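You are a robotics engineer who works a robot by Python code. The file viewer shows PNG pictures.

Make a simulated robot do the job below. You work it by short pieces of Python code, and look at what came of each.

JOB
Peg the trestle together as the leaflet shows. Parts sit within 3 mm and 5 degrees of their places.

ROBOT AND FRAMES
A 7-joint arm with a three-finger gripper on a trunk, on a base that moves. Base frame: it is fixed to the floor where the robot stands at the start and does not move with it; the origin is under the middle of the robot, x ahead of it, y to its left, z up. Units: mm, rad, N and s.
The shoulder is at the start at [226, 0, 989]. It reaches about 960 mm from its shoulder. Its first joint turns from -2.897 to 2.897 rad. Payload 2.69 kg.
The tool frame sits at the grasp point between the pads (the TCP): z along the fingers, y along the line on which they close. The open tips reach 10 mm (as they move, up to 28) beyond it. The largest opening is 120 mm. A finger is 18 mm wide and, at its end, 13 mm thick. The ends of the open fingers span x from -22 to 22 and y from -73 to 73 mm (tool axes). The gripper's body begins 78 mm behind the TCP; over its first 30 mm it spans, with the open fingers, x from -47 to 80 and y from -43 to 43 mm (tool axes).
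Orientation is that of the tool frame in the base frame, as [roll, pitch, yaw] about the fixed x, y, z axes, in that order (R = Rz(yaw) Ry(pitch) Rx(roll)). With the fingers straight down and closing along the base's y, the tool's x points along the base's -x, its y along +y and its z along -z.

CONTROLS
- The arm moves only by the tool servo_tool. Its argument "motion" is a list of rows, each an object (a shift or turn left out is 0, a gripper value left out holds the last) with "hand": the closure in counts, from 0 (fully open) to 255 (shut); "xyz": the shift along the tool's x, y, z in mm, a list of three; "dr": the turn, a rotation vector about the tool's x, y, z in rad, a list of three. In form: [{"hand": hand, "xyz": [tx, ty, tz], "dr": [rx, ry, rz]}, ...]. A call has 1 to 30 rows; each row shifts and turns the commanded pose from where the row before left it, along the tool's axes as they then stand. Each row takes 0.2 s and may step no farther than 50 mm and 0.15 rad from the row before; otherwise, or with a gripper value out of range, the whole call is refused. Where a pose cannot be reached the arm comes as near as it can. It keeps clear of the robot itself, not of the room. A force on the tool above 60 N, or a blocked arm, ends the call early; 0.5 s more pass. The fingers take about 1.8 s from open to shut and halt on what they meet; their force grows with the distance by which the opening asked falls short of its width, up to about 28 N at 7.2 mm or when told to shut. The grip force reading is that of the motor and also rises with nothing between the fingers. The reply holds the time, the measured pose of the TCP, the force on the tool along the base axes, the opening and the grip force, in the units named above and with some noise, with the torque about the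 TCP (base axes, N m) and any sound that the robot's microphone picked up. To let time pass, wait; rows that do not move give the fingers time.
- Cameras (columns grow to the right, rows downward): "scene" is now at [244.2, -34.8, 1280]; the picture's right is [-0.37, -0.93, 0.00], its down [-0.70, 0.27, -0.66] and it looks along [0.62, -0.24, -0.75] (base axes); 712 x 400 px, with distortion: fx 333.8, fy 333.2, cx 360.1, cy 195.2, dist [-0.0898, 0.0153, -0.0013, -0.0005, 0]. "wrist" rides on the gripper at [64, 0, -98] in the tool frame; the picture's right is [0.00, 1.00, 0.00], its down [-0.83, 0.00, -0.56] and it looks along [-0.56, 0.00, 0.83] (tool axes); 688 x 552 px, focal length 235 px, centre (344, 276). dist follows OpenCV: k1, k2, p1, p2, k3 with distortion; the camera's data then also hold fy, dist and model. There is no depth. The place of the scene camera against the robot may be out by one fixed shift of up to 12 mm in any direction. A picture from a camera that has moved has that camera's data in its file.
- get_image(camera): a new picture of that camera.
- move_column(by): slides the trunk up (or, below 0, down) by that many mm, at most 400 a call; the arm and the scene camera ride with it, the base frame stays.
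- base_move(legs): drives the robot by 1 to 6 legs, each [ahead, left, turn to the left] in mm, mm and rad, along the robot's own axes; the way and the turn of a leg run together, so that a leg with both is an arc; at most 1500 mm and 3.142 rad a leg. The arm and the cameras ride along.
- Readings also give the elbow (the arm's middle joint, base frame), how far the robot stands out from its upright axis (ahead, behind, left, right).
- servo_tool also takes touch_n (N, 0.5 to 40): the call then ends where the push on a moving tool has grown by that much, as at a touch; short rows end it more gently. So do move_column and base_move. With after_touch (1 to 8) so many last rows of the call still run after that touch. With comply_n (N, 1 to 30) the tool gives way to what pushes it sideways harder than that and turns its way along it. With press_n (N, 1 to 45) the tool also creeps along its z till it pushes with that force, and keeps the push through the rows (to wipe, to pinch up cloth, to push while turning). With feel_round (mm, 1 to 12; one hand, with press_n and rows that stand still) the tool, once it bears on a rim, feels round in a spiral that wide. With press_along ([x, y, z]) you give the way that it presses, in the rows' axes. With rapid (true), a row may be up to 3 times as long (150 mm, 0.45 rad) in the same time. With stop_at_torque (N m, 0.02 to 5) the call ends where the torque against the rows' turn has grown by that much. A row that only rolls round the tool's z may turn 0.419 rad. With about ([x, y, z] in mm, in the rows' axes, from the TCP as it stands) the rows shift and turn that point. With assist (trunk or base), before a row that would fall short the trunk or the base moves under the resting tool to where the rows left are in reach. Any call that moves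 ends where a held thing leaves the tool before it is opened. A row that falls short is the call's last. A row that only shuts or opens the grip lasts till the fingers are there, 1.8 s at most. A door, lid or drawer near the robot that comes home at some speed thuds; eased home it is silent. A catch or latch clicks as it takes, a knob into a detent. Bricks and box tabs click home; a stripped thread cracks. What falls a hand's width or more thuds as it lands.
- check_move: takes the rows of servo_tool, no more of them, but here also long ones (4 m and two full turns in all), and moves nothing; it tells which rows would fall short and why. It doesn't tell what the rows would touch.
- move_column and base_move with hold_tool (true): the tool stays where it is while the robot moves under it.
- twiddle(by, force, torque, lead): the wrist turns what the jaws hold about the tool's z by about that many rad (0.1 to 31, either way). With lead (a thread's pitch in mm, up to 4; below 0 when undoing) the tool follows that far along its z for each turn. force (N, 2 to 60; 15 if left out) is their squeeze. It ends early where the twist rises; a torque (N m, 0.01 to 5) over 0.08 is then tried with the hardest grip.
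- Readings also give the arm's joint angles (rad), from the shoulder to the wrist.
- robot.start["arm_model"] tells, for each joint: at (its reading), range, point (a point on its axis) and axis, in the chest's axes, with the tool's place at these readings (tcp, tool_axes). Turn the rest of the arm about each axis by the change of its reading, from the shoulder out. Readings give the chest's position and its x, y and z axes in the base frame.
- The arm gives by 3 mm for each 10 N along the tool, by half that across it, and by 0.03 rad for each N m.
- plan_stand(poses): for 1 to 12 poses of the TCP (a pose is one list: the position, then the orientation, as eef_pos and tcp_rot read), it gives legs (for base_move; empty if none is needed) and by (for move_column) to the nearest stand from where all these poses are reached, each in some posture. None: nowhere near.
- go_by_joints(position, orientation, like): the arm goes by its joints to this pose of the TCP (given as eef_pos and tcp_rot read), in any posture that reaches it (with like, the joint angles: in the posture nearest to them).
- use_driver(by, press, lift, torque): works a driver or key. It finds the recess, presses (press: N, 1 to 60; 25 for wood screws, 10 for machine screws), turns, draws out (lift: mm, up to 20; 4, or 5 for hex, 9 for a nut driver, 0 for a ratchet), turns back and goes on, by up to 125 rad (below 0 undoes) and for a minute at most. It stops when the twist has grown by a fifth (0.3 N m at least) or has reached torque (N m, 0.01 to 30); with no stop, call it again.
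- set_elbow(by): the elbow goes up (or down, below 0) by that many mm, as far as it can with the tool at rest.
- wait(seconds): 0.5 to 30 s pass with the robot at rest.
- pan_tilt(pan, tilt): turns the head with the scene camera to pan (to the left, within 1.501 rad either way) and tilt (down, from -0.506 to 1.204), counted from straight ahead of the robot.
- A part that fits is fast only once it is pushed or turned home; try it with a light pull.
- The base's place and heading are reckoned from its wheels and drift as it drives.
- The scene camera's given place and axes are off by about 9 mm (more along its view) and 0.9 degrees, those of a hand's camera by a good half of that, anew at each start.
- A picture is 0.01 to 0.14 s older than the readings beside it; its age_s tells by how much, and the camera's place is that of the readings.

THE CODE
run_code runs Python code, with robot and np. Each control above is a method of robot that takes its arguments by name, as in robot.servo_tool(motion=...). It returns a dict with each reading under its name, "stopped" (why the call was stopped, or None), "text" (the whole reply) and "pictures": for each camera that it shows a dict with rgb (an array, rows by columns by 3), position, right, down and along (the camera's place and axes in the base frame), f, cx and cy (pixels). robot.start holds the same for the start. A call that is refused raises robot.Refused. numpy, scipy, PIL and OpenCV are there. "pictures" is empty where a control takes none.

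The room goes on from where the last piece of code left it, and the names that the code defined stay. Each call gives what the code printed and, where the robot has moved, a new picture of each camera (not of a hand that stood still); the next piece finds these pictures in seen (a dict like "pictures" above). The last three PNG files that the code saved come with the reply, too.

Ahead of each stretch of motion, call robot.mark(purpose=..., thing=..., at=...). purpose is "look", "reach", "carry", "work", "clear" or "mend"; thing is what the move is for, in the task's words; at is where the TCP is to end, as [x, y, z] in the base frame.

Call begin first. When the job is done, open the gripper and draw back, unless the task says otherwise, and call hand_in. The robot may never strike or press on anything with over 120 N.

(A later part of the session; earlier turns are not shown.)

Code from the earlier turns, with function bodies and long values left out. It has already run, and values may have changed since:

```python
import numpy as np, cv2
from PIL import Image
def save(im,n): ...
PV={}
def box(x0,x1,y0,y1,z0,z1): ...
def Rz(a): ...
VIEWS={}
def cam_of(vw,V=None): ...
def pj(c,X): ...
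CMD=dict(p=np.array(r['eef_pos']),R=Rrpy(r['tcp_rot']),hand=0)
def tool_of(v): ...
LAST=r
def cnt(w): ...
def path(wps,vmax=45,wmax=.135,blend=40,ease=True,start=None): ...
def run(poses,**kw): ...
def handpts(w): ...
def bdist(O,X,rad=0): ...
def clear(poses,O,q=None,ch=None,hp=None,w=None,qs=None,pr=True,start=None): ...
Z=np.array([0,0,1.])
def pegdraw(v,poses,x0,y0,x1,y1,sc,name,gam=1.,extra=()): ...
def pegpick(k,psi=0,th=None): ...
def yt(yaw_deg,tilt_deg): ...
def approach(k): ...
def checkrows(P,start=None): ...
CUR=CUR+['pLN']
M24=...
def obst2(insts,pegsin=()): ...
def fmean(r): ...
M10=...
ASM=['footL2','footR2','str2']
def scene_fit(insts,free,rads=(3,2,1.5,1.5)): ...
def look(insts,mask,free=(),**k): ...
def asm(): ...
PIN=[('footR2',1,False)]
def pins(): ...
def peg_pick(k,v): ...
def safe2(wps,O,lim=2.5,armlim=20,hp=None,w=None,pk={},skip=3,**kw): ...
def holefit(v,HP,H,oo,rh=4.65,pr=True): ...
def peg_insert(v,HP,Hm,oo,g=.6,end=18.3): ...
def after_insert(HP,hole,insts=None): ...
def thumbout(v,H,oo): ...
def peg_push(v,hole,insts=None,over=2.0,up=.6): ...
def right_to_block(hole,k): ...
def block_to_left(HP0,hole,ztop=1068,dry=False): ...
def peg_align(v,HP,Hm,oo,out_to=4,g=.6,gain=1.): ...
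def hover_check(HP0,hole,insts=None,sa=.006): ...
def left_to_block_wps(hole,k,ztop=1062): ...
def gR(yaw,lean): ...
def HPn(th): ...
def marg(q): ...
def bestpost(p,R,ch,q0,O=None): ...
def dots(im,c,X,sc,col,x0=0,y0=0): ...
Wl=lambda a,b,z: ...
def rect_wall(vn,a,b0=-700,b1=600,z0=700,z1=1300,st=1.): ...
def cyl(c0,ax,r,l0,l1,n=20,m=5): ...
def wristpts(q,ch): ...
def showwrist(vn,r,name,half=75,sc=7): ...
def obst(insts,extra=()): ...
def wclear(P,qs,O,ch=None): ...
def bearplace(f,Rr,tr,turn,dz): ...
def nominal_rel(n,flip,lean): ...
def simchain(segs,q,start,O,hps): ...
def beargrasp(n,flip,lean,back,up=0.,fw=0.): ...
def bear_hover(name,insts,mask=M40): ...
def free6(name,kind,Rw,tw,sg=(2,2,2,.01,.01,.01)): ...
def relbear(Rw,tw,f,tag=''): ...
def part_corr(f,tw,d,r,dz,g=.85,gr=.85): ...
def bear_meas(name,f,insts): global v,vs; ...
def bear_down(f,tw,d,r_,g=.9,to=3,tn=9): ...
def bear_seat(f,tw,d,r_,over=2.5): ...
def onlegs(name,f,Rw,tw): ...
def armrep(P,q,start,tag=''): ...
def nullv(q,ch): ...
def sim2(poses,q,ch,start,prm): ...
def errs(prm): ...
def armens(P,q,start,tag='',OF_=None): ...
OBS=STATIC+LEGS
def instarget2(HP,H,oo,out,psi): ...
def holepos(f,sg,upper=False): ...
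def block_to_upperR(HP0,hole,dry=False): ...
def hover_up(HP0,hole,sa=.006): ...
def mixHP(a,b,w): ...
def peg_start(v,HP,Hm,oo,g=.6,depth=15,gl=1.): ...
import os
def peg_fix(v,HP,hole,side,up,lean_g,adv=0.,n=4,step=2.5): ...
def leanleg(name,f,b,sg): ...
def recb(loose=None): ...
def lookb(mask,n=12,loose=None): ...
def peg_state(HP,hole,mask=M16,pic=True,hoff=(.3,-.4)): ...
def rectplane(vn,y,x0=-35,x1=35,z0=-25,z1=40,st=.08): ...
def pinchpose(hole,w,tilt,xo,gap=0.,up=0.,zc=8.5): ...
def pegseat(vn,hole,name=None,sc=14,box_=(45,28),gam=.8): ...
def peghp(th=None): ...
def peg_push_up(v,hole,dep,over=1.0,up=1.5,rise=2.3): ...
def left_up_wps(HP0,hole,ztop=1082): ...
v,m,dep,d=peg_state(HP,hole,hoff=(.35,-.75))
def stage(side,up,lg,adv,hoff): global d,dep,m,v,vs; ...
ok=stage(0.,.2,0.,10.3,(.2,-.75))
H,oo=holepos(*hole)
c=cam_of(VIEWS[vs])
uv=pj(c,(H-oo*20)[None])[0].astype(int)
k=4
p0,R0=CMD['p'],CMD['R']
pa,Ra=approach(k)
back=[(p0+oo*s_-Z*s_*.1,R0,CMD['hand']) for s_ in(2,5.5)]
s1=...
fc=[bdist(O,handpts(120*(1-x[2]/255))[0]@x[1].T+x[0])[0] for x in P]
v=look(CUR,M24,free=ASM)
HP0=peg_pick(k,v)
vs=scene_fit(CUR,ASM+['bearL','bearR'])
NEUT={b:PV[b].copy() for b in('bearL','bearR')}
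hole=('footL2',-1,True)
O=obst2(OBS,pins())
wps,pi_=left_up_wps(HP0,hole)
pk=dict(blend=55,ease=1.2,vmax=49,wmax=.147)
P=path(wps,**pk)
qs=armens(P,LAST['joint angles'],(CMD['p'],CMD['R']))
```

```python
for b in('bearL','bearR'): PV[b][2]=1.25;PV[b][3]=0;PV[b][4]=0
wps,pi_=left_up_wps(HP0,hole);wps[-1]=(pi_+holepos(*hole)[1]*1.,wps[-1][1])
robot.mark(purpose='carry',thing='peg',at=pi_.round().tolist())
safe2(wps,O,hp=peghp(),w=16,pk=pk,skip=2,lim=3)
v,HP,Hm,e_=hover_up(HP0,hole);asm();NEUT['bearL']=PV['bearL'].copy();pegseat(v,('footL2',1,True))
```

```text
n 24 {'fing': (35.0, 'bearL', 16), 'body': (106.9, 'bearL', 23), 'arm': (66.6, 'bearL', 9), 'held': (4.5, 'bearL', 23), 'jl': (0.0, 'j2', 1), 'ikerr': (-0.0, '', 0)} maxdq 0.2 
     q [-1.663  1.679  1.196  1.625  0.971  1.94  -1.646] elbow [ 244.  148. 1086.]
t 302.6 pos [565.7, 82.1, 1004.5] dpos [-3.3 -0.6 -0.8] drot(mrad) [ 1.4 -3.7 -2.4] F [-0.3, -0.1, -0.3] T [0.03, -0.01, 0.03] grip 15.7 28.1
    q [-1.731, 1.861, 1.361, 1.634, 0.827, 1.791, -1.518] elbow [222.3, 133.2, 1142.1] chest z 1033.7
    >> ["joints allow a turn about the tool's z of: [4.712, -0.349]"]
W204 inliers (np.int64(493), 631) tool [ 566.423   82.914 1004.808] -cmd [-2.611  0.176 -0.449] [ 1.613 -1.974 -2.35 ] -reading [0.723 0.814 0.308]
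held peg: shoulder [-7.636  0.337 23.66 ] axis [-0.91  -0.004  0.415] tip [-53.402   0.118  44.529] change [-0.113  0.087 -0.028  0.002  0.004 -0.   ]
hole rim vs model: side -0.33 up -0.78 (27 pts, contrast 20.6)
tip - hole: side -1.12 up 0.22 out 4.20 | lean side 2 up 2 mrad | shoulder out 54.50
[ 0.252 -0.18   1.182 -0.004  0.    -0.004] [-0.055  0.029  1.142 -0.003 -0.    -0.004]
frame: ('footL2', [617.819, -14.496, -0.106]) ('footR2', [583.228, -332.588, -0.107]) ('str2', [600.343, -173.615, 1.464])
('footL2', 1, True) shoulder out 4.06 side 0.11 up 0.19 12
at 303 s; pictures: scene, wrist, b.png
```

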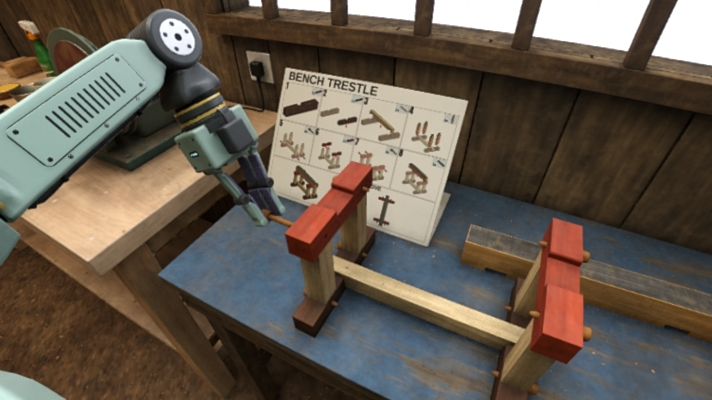

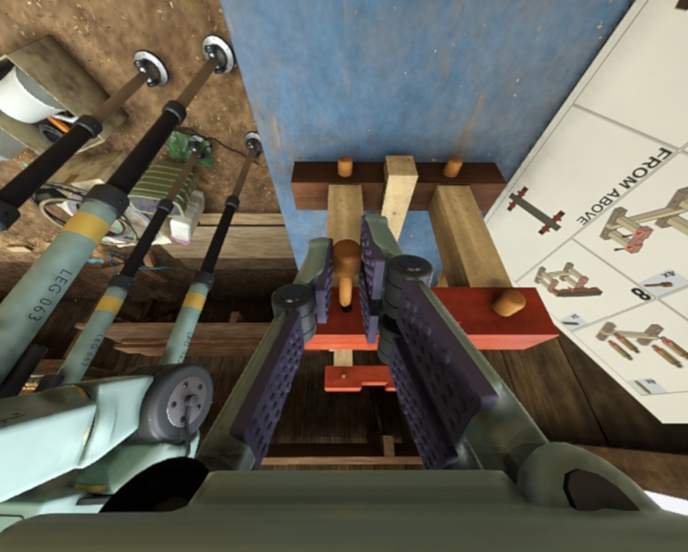

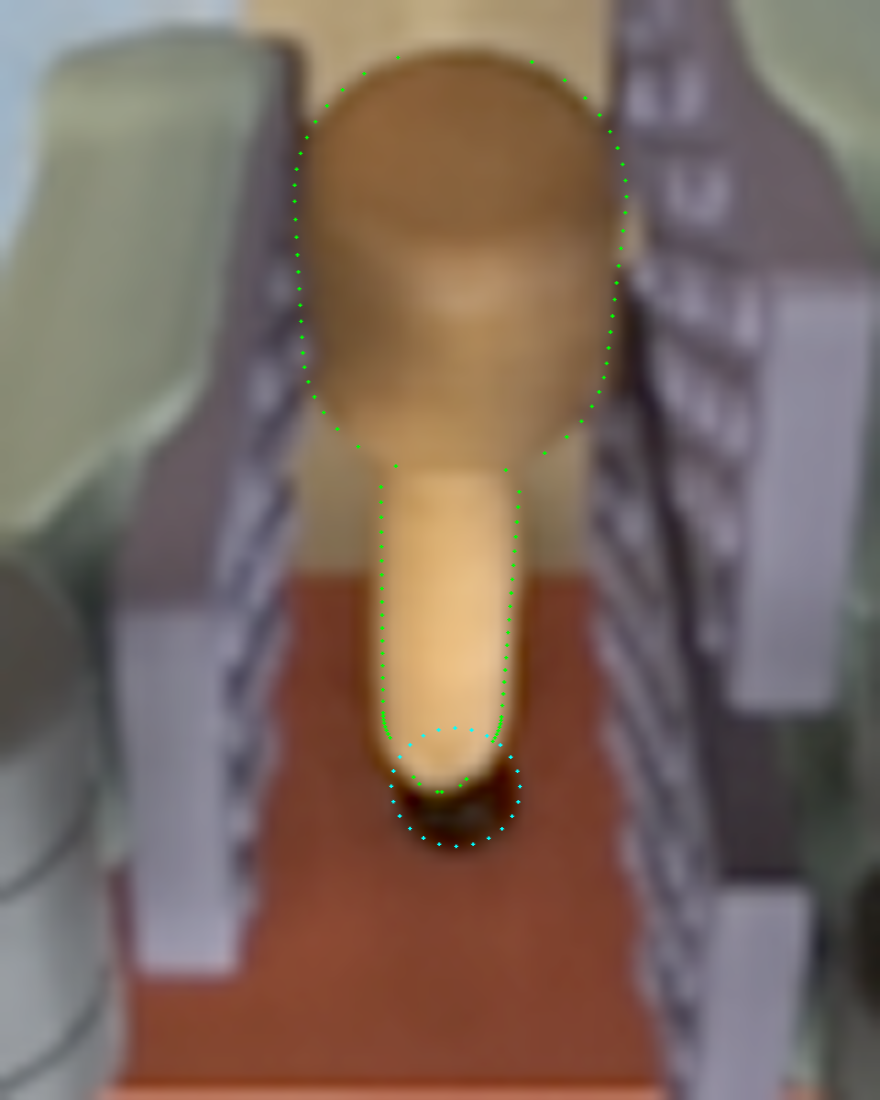

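```python
H2,o2=holepos('footL2',1,True);pegdraw(v,[(H2-Z*.7-o2*.8,-o2)],480,270,545,335,12,'c.png',gam=.7)
H,oo=holepos(*hole)
robot.mark(purpose='work',thing='peg',at=(CMD['p']-oo*36).round().tolist())
peg_fix(v,HP,hole,1.2,.4,.6,adv=9.5,step=3.2)
v,m,dep,d=peg_state(HP,hole,hoff=(-.3,-.75))
```

```text
t 303.9 pos [566.6, 71.1, 1003.9] dpos [-2.7 -2.  -1.8] drot(mrad) [ 0.1 -3.6 -1.4] F [0.3, -0.3, 0.2] T [0.01, -0.01, 0.0] grip 15.7 27.7
    q [-1.733, 1.862, 1.358, 1.662, 0.819, 1.777, -1.539] elbow [220.9, 132.3, 1145.9] chest z 1033.7
    >> ["joints allow a turn about the tool's z of: [4.712, -0.349]"]
W205 inliers (np.int64(507), 658) tool [ 565.901   72.446 1004.432] -cmd [-3.351 -0.687 -1.314] [ 0.893 -2.103 -0.154] -reading [-0.699  1.346  0.532]
axis at mouth: side -0.26 up -0.20 | depth 5.91 | lean side 9 up 2 | bearer [ 0.439 -0.445  1.14  -0.009  0.002 -0.011]
frame: ('footL2', [617.228, -14.949, -0.105]) ('footR2', [583.348, -333.001, -0.107]) ('str2', [600.094, -174.022, 1.466])
at 304 s; pictures: scene, wrist, c.png, b.png
```

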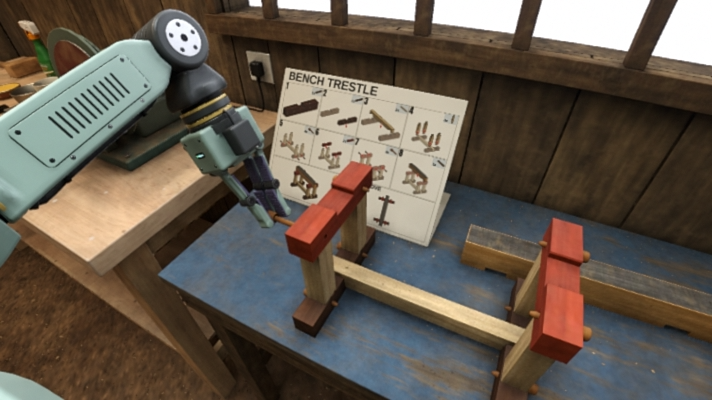

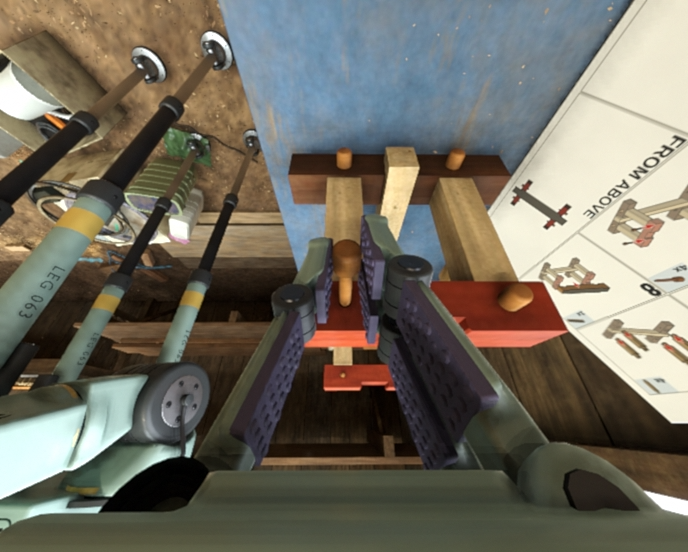

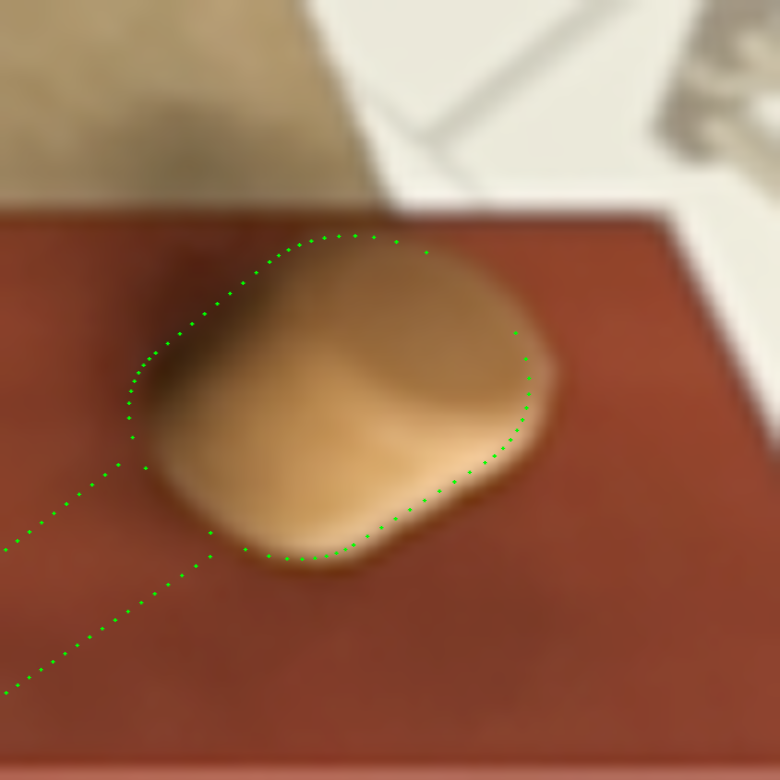

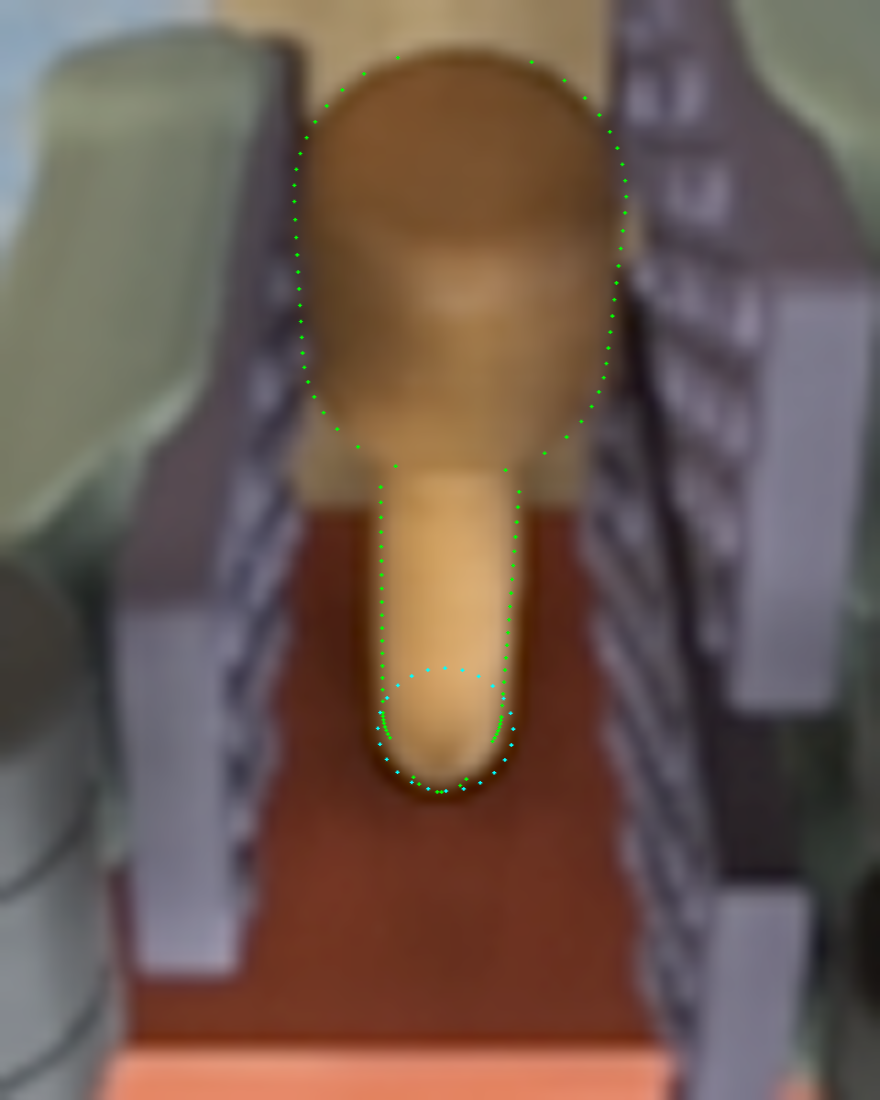

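```python
ok=stage(.1,.9,.4,7.5,(-.2,-.75))
if ok:
    u=np.cross(oo,Z);s_=m@u+(PV['bearL'][0]-NEUT['bearL'][0])*np.sign(u[0]);print('side from neutral',s_)
    ok=stage(-.5*s_,.5*(.65-m[2]),.3,9.,(-.2,-.75))
```

```text
t 305.2 pos [565.4, 65.8, 1008.7] dpos [-3.3  0.2  2. ] drot(mrad) [ 2.7 -2.   0.2] F [0.9, -0.1, -1.5] T [0.09, -0.01, -0.02] grip 15.7 27.8
    q [-1.738, 1.868, 1.351, 1.681, 0.812, 1.77, -1.555] elbow [221.4, 129.4, 1147.8] chest z 1033.7
    >> ["joints allow a turn about the tool's z of: [4.712, -0.349]"]
scene [ 0.492 -0.633  0.854  0.005  0.002  0.006]
W207 inliers (np.int64(544), 683) tool [ 565.3     66.356 1005.884] -cmd [-3.394  0.716 -0.799] [ 2.36  -1.706  2.782] -reading [-0.1    0.556 -2.816]
axis at mouth: side -0.09 up 1.00 | depth 10.35 | lean side -6 up -0 | bearer [ 0.629 -1.461  1.029 -0.005  0.005  0.003]
frame: ('footL2', [617.044, -14.644, -0.105]) ('footR2', [583.277, -332.888, -0.106]) ('str2', [599.968, -173.863, 1.466])
at 305 s; pictures: scene, wrist, b.png
```

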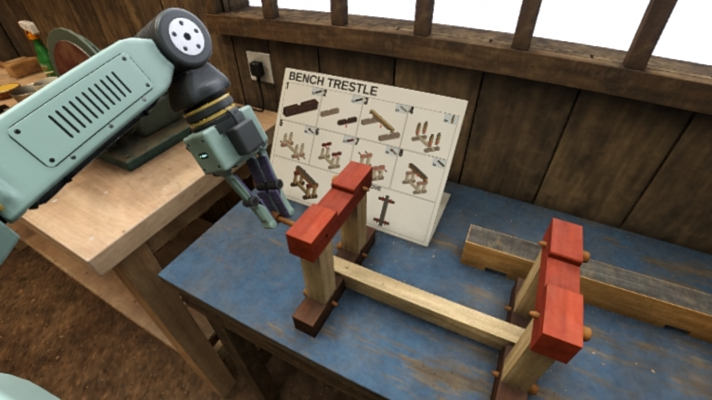

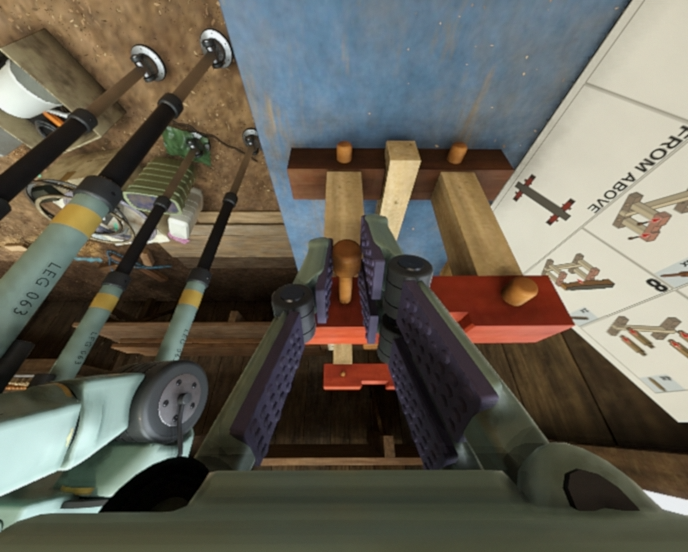

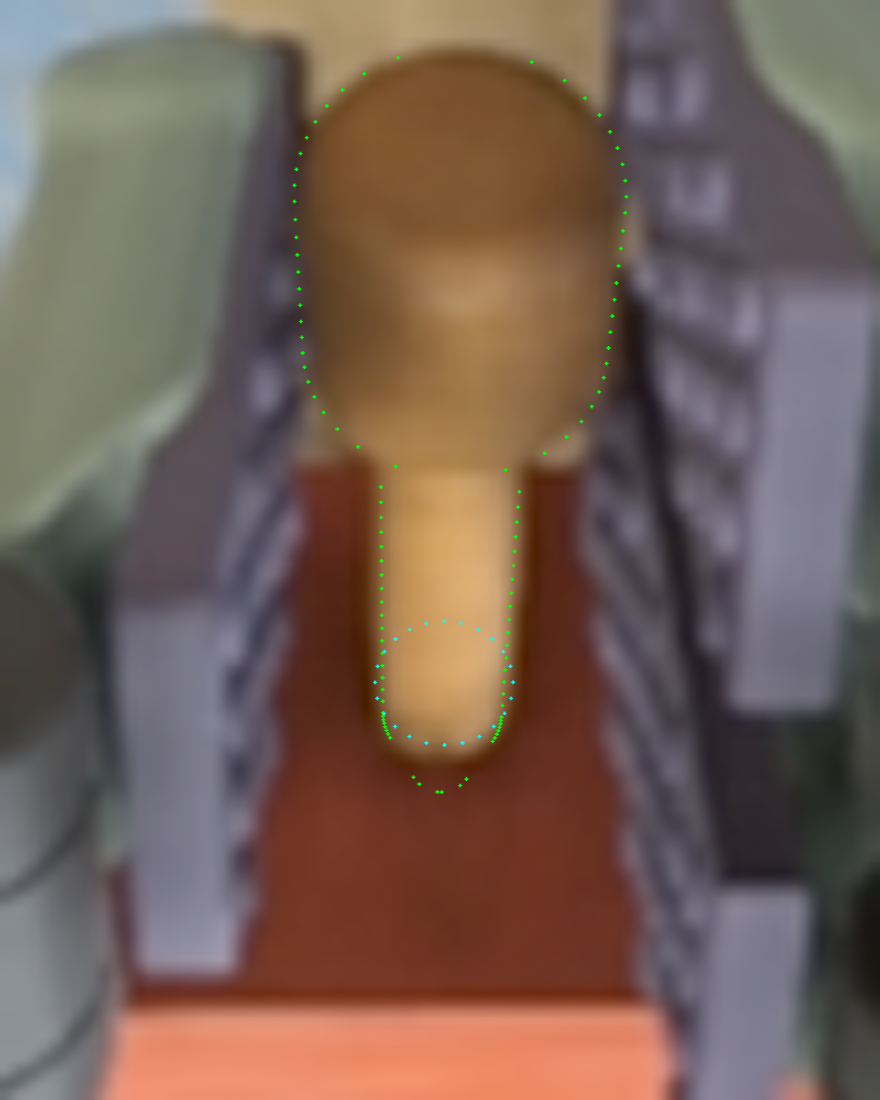

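```python
ok=stage(0.,-.45,0.,10.5,(-.2,-.75))
if ok:
    s_=m@np.cross(oo,Z)+(PV['bearL'][0]-NEUT['bearL'][0]);print('side from neutral',s_)
    ok=stage(-.5*s_,.5*(.6-m[2]),0.,min(31.5-dep,10.5),(-.2,-.75))
```

```text
t 306.7 pos [563.5, 53.9, 1005.6] dpos [-4.1 -1.3 -0.6] drot(mrad) [-1.5 -3.4  2. ] F [-0.7, 1.1, 0.4] T [0.05, 0.0, 0.01] grip 15.7 28.1
    q [-1.745, 1.869, 1.344, 1.717, 0.803, 1.751, -1.58] elbow [218.7, 134.3, 1148.2] chest z 1033.7
    >> ["joints allow a turn about the tool's z of: [4.712, -0.349]"]
scene [ 0.23  -0.477  0.832  0.002  0.004  0.003]
W209 inliers (np.int64(605), 739) tool [ 563.769   54.583 1005.045] -cmd [-3.859 -0.611 -1.189] [ 1.518 -0.747  2.919] -reading [ 0.269  0.683 -0.555]
axis at mouth: side -0.32 up 0.50 | depth 23.74 | lean side 3 up 0 | bearer [ 0.564 -0.497  0.918 -0.008  0.003 -0.006]
frame: ('footL2', [616.918, -14.695, -0.104]) ('footR2', [583.386, -332.928, -0.105]) ('str2', [599.983, -173.874, 1.467])
side from neutral -0.004738135050178394
t 307.8 pos [562.8, 46.9, 1006.8] dpos [-4.  -0.6  0.5] drot(mrad) [ 2.8 -1.1  0.8] F [-0.1, -0.2, 0.1] T [-0.01, 0.01, -0.02] grip 15.7 27.5
    q [-1.749, 1.871, 1.339, 1.742, 0.796, 1.74, -1.597] elbow [216.2, 131.9, 1149.8] chest z 1033.7
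    >> ["joints allow a turn about the tool's z of: [4.712, -0.349]"]
scene [ 0.271 -0.431  0.684  0.001  0.002  0.001]
W211 inliers (np.int64(633), 778) tool [ 563.166   46.875 1005.263] -cmd [-3.609 -0.608 -1.023] [ 2.134 -0.575  1.629] -reading [ 0.366 -0.025 -1.537]
axis at mouth: side -0.11 up 0.72 | depth 31.54 | lean side 0 up -0 | bearer [ 0.404 -0.391  0.956 -0.009  0.002 -0.005]
frame: ('footL2', [617.112, -14.629, -0.104]) ('footR2', [583.443, -332.931, -0.105]) ('str2', [600.09, -173.9, 1.466])
at 308 s; pictures: scene, wrist, b.png
```

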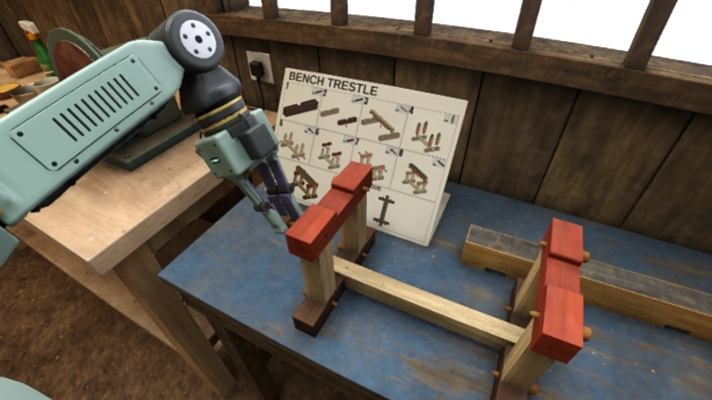

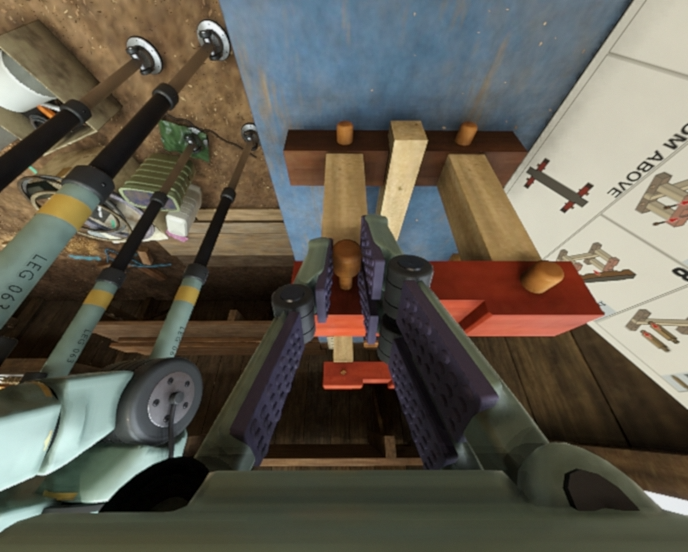

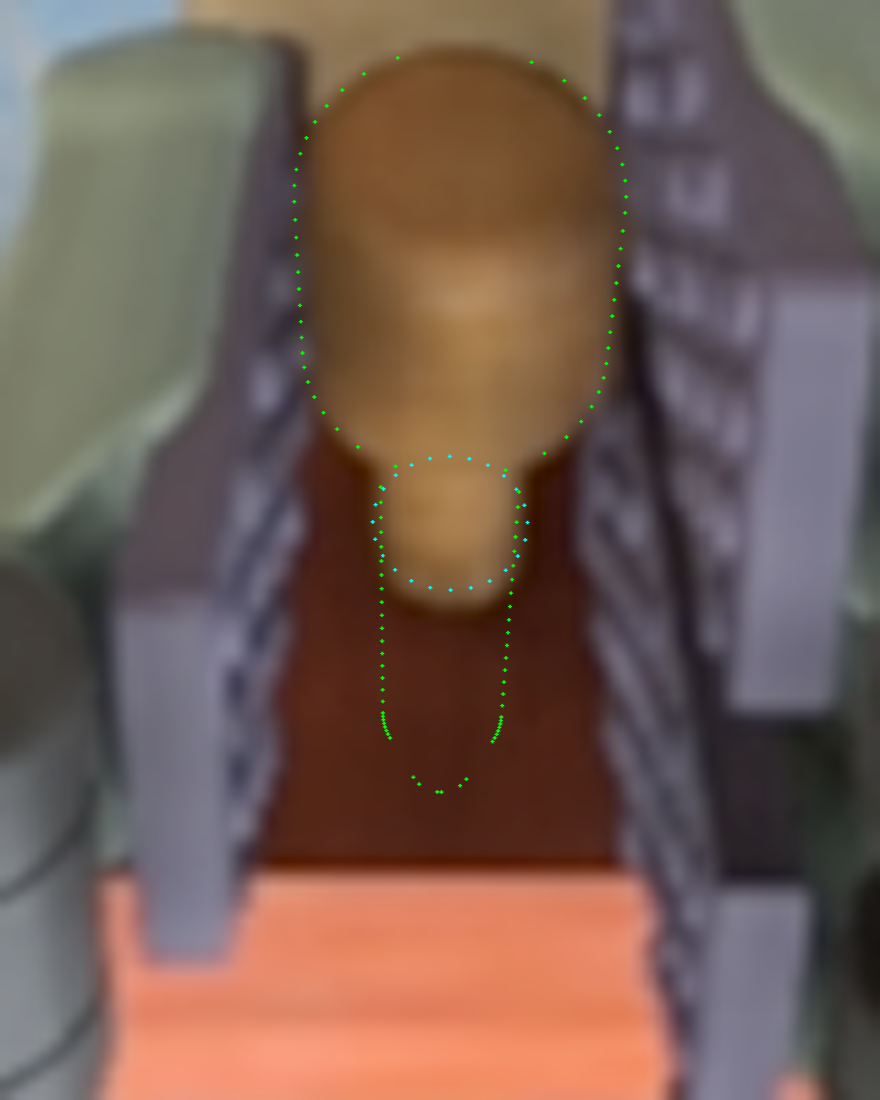

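```python
NEUT['bearL']=PV['bearL'].copy()
robot.mark(purpose='work',thing='peg',at=(holepos(*hole)[0]+holepos(*hole)[1]*25).round().tolist())
v,vs,g,F=peg_push_up(v,hole,dep,over=1.0,up=1.0)
H,oo=holepos(*hole);c=cam_of(VIEWS[vs]);uv=pj(c,(H-oo*20)[None])[0].astype(int);pegdraw(vs,[(H-Z*.6,-oo),(holepos('footL2',1,True)[0]-Z*.6,-oo)],uv[0]-45,uv[1]-70,uv[0]+80,uv[1]+30,10,'a.png',gam=.8)
```

```text
t 311.0 pos [575.9, 46.1, 1010.8] dpos [-2.2  0.5  1.2] drot(mrad) [ 4.8 -0.4  1.4] F [-0.6, -0.4, -0.6] T [0.01, -0.02, -0.01] grip 9.2 0.1
    q [-1.712, 1.883, 1.346, 1.707, 0.794, 1.742, -1.602] elbow [228.4, 128.2, 1151.0] chest z 1033.7
    >> ['mean force: [0.1, -0.1, -0.05]', "joints allow a turn about the tool's z of: [4.712, -0.349]"]
push force -0.1
scene [ 0.405 -0.158  0.698 -0.001  0.001  0.004]
W213 inliers (np.int64(602), 747) tool [ 575.333   46.237 1009.527] -cmd [-2.798  0.684 -0.066] [6.734 0.314 2.146] -reading [-0.567  0.137 -1.273]
thumb corner: side 0.2 up 1.0 out 16.5
[ 0.088 -0.417  0.865 -0.007 -0.    -0.001]
frame: ('footL2', [617.406, -14.491, -0.104]) ('footR2', [583.39, -332.779, -0.105]) ('str2', [600.191, -173.715, 1.466])
at 311 s; pictures: scene, wrist, a.png
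```

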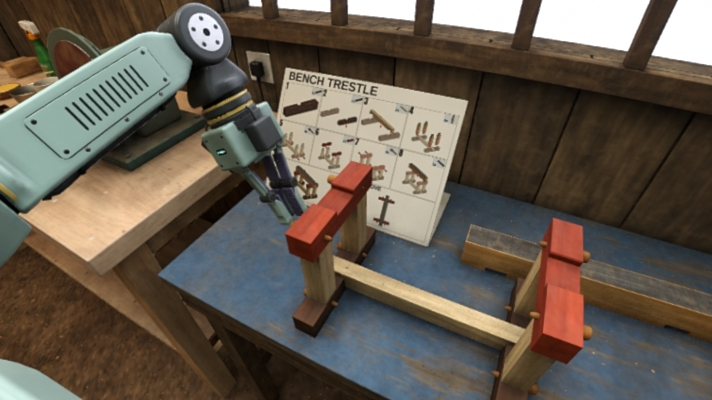

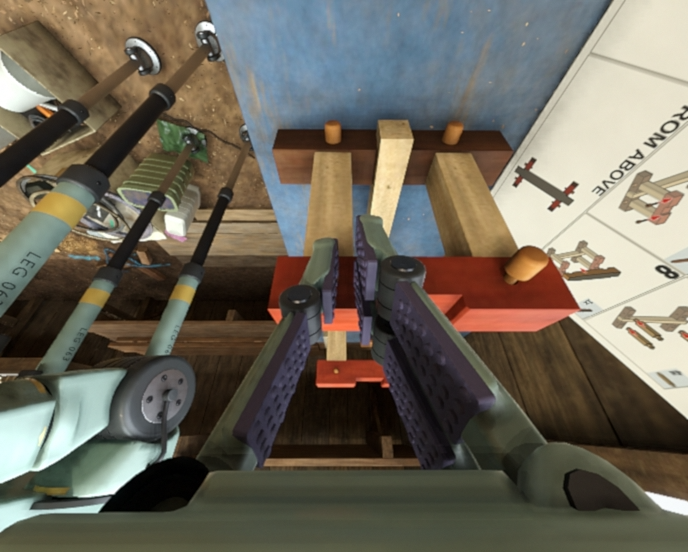

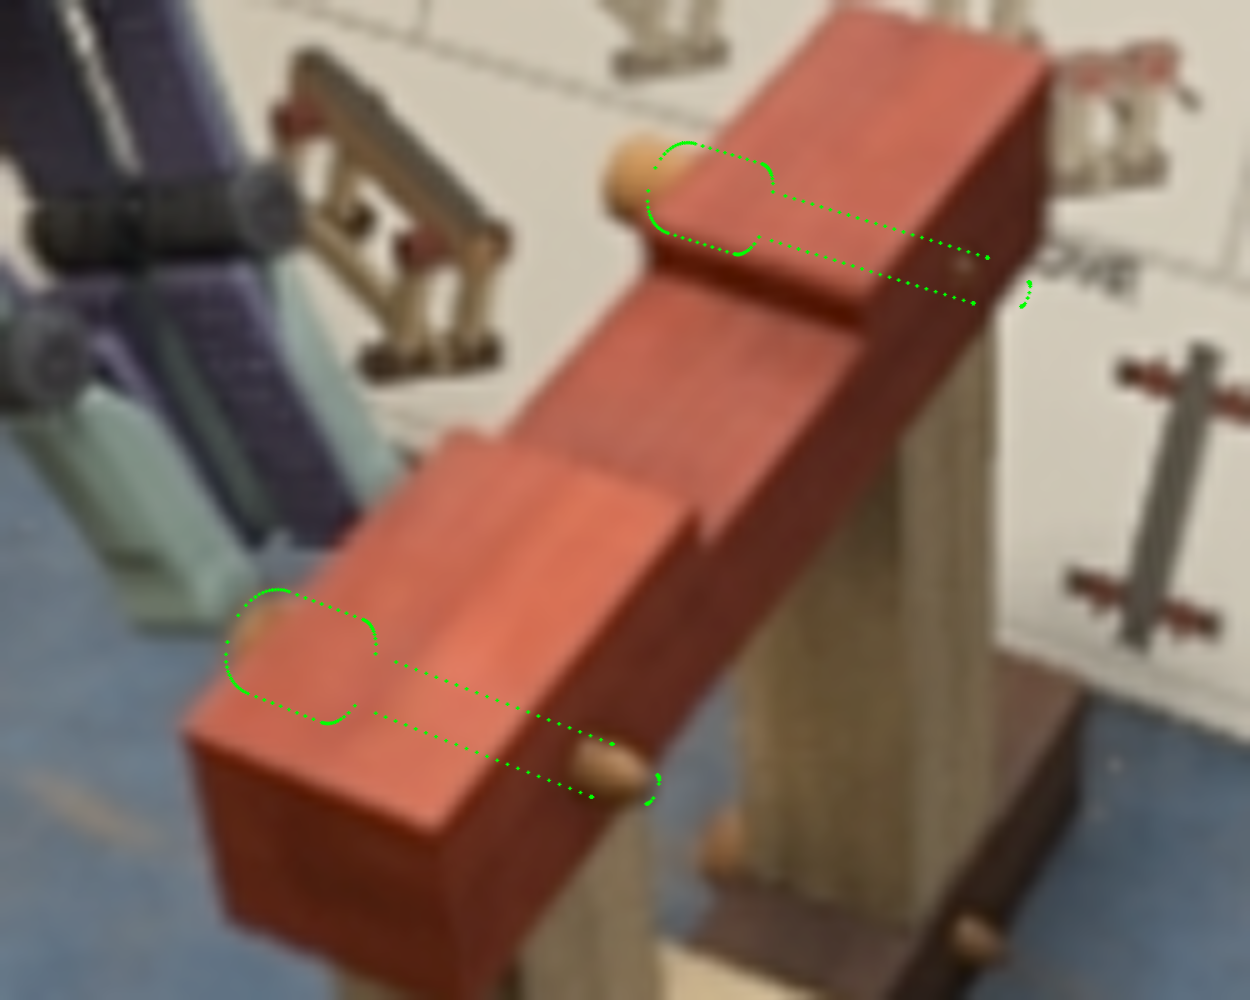

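```python
PIN.append(hole)
for b in('bearL','bearR'): PV[b][2]=1.1
far=('footL2',1,True);H2,o2=holepos(*far)
pegdraw(v,[(H2-Z*.9+o2*7,-o2)],485,235,565,300,11,'a.png',gam=.7)
def tipsheet(vn,name):
    ims=[];c=cam_of(VIEWS[vn])
    for hl in [(f,sg,up) for up in(True,False) for f in('footL2','footR2') for sg in(1,-1)]:
        H_,o_=holepos(*hl);H_=H_-Z*.6;uv=pj(c,(H_-o_*44)[None])[0].astype(int);uv[1]=min(uv[1],400-13)
        pegdraw(vn,[(H_,-o_)],uv[0]-14,uv[1]-12,uv[0]+14,uv[1]+12,13,'t.png',gam=.8);ims.append(np.array(Image.open('t.png')))
    save(np.vstack([np.hstack(ims[:4]),np.hstack(ims[4:])]),name);os.remove('t.png')
tipsheet(vs,'b.png')
```

```text
at 311 s; pictures: a.png, b.png
```

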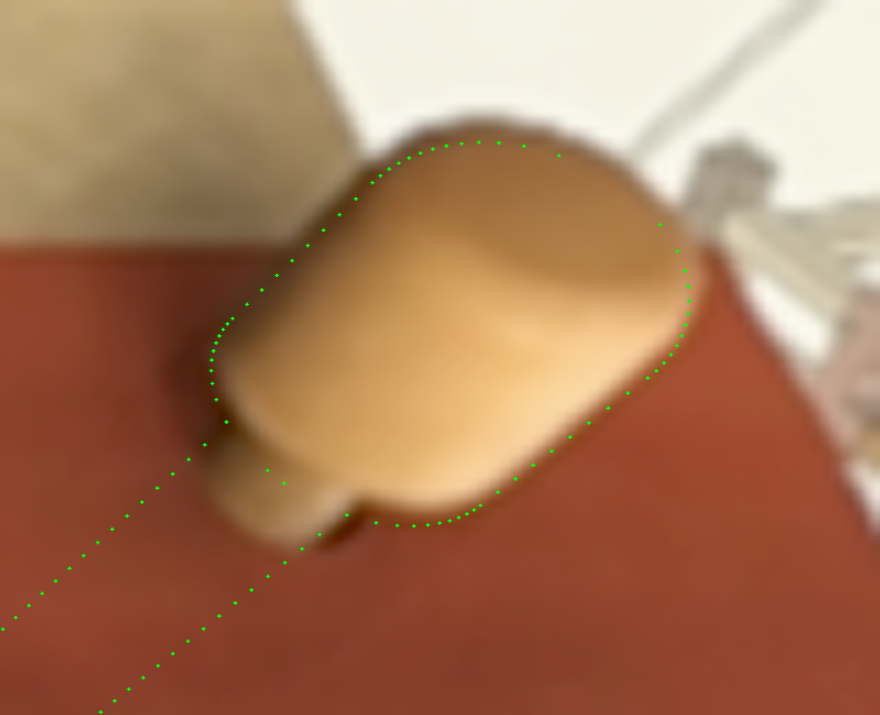

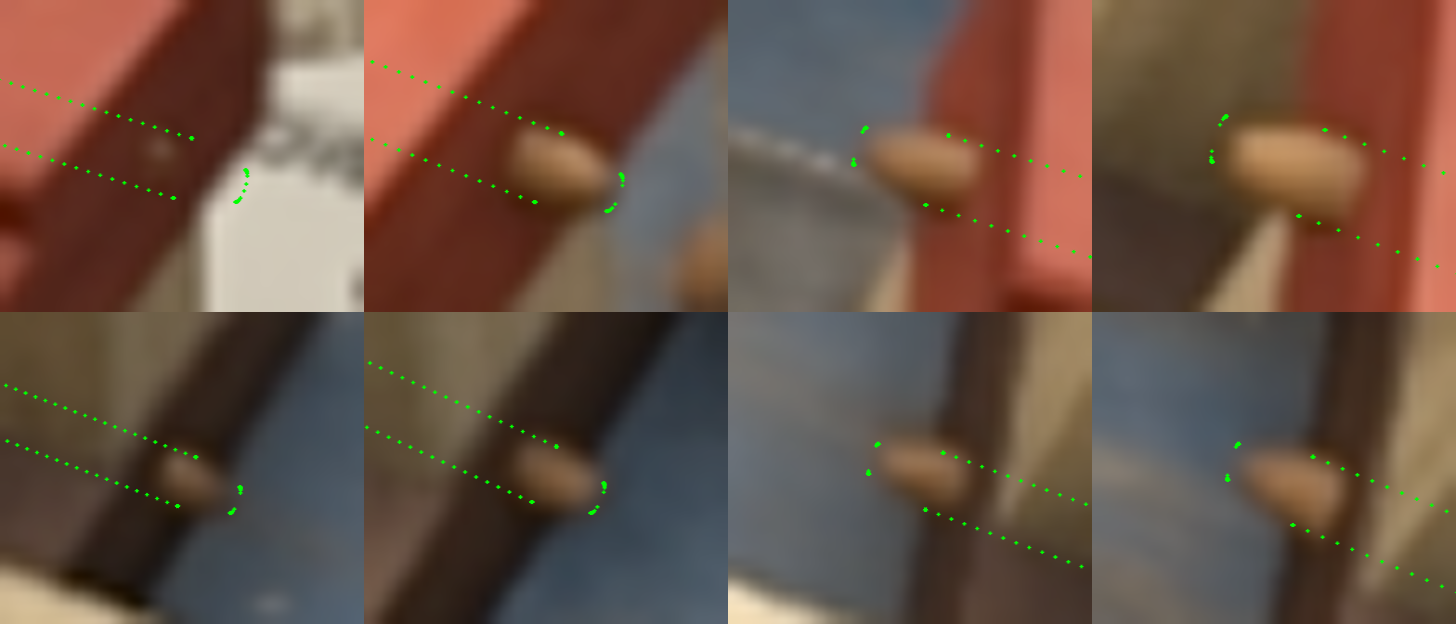

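```python
hole=far;PIN.remove(far);O=obst2(OBS,pins());H,oo=holepos(*hole);u=np.cross(oo,Z);O.append(('pegout',Rz(np.arctan2(oo[1],oo[0])),H,box(0,25.5,-8,8,-9,8)))
def thumbrel(v,hole):
    H,oo=holepos(*hole);t,R=tool_of(v);c=t+R@[-9,-11.5,28]-H;return np.array([c@np.cross(oo,Z),c[2],c@oo])
c=thumbrel(v,hole);p0,R0=CMD['p'],CMD['R'];tgt=p0+u*(0-c[0])+Z*(-2.6-c[1])+oo*(28.5-c[2]);print(c,tgt)
back=[(p0+oo*s_,R0,CMD['hand']) for s_ in(2,5.5)]
s1=[(p0+oo*22,None),(tgt+oo*18-u*30,None),(tgt+oo*14,None),(tgt,None)]
P=back+path(s1,start=back[-1],blend=12,vmax=32,ease=1.2);fc=[bdist(O,handpts(9.2)[0]@x[1].T+x[0])[:2] for x in P];print(fc)
robot.mark(purpose='mend',thing='peg',at=(tgt-oo*13).round().tolist())
run(P)
v=lookb(M10,loose='bearL');print(thumbrel(v,hole),PV['bearL'])
```

```text
[-119.803    0.694   16.504] [ 698.531   44.833 1006.298]
[(1.0, 'pegin'), (4.5, 'pegin'), (13.3, 'pegin'), (25.4, 'pegin'), (27.2, 'pegout'), (8.0, 'pegout'), (6.5, 'pegout'), (10.7, 'pegout'), (6.3, 'pegout'), (3.7, 'pegout'), (2.5, 'pegout')]
t 313.6 pos [695.4, 43.7, 1006.8] dpos [-3.1 -1.1  0.5] drot(mrad) [ 4.8 -0.4  1.4] F [0.3, 0.0, 0.8] T [-0.01, 0.02, 0.01] grip 0.2 21.4
    q [-1.354, 1.883, 1.463, 1.332, 0.857, 1.763, -1.567] elbow [354.9, 114.4, 1148.2] chest z 1033.7
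    >> ["joints allow a turn about the tool's z of: [4.712, -1.047]"]
W214 inliers (np.int64(682), 796) tool [ 696.265   45.114 1005.601] -cmd [-2.267  0.28  -0.698] [ 5.709 -0.153  0.628] -reading [ 0.865  1.414 -1.199]
[ 0.931 -3.305 27.853] [ 0.084  0.146  1.157 -0.006 -0.     0.002]
at 314 s; pictures: scene, wrist
```

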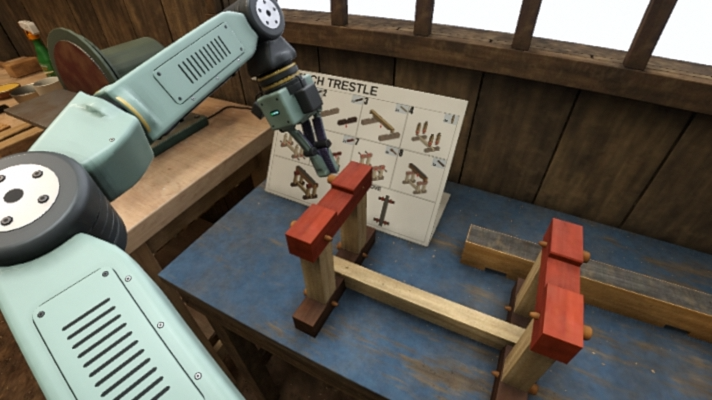

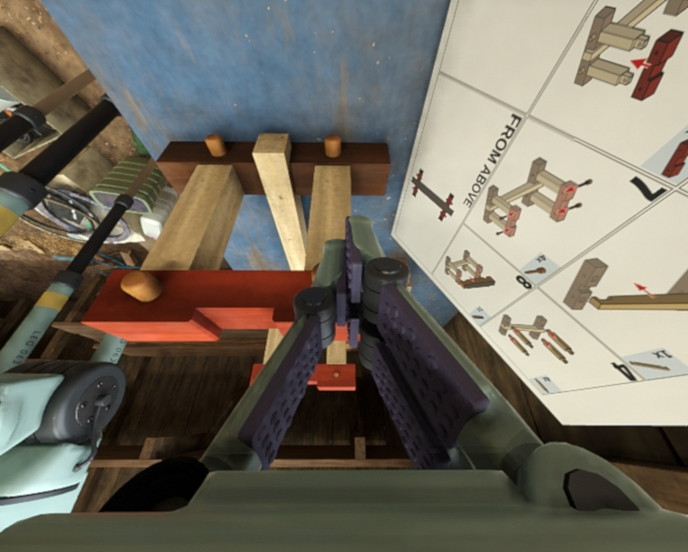

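```python
p0,R0=CMD['p'].copy(),CMD['R'];c=thumbrel(v,hole);b=p0-u*.6+Z*.7
rows=[(p0,R0,cnt(10)),(b-oo*1,R0,cnt(10))]+[(b-oo*s_+Z*z_,R0,cnt(10)) for s_,z_ in((2.5,0),(4,.3),(5.5,.6),(7,.8),(7.8,.9),(7.8,.9))]
run(rows)
recb('bearL');vs=scene_fit(CUR,ASM+['bearL','bearR']);print('scene',PV['bearL'])
v=lookb(M10,loose='bearL');print(thumbrel(v,hole),PV['bearL'],CMD['hand'])
```

```text
t 315.6 pos [693.2, 35.8, 1007.3] dpos [-3.9 -1.3 -0.6] drot(mrad) [ 4.8 -0.4  1.4] F [-1.0, 0.3, 0.3] T [-0.01, -0.02, 0.03] grip 9.8 0.1
    q [-1.363, 1.888, 1.454, 1.361, 0.848, 1.754, -1.588] elbow [351.1, 115.4, 1149.6] chest z 1033.7
    >> ["joints allow a turn about the tool's z of: [4.712, -0.873]"]
scene [ 0.27  -0.135  0.908  0.    -0.     0.004]
W216 inliers (np.int64(654), 822) tool [ 693.742   36.801 1007.455] -cmd [-3.369 -0.339 -0.443] [ 5.511 -0.272  1.063] -reading [0.542 1.001 0.155]
[-0.514 -1.277 20.161] [-0.1   -0.026  0.947 -0.004 -0.    -0.   ] 233.75
at 316 s; pictures: scene, wrist
```

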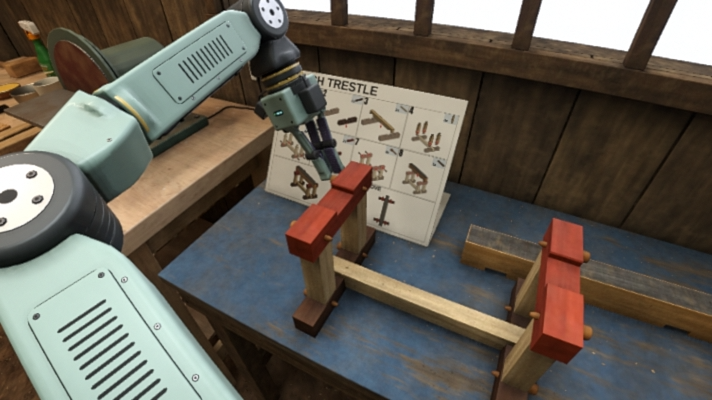

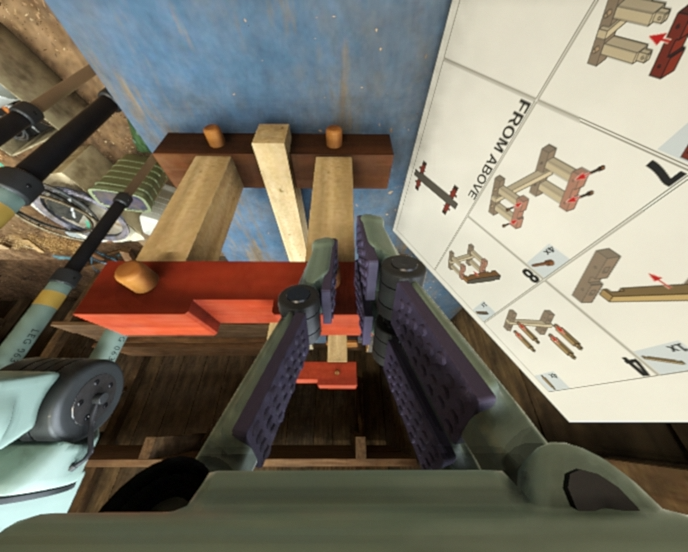

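```python
p0=CMD['p'].copy()
run([(p0-oo*s_+Z*z_+u*.2,R0,cnt(10)) for s_,z_ in((1.3,.1),(2.6,.2),(3.7,.3),(4.5,.3),(4.9,.3),(4.9,.3),(4.9,.3))])
recb('bearL');vs=scene_fit(CUR,ASM+['bearL','bearR']);print('scene',PV['bearL'])
v=lookb(M10,loose='bearL');print(thumbrel(v,hole),PV['bearL']);tipsheet(vs,'b.png')
pegdraw(v,[(holepos('footL2',sg,False)[0]-Z*.5-oo*.8,-oo) for sg in(1,-1)],190,105,360,160,8,'a.png',gam=.8)
```

```text
t 317.1 pos [692.3, 32.9, 1008.7] dpos [-4.5  0.7  0.5] drot(mrad) [ 4.8 -0.4  1.4] F [-0.3, 0.5, 0.7] T [-0.02, -0.04, -0.02] grip 9.8 0.0
    q [-1.365, 1.89, 1.452, 1.372, 0.845, 1.749, -1.597] elbow [350.1, 117.1, 1150.8] chest z 1033.7
    >> ['mean force: [-0.27, 0.37, -0.05]', "joints allow a turn about the tool's z of: [4.712, -0.873]"]
scene [ 0.356 -0.132  0.716  0.001  0.     0.001]
W218 inliers (np.int64(678), 838) tool [ 693.337   33.081 1008.391] -cmd [-3.456  0.834  0.192] [ 6.69  -0.161  1.186] -reading [ 1.037  0.181 -0.309]
[-0.542 -0.42  16.583] [-0.084 -0.317  0.971 -0.001  0.     0.001]
at 317 s; pictures: scene, wrist, b.png, a.png
```

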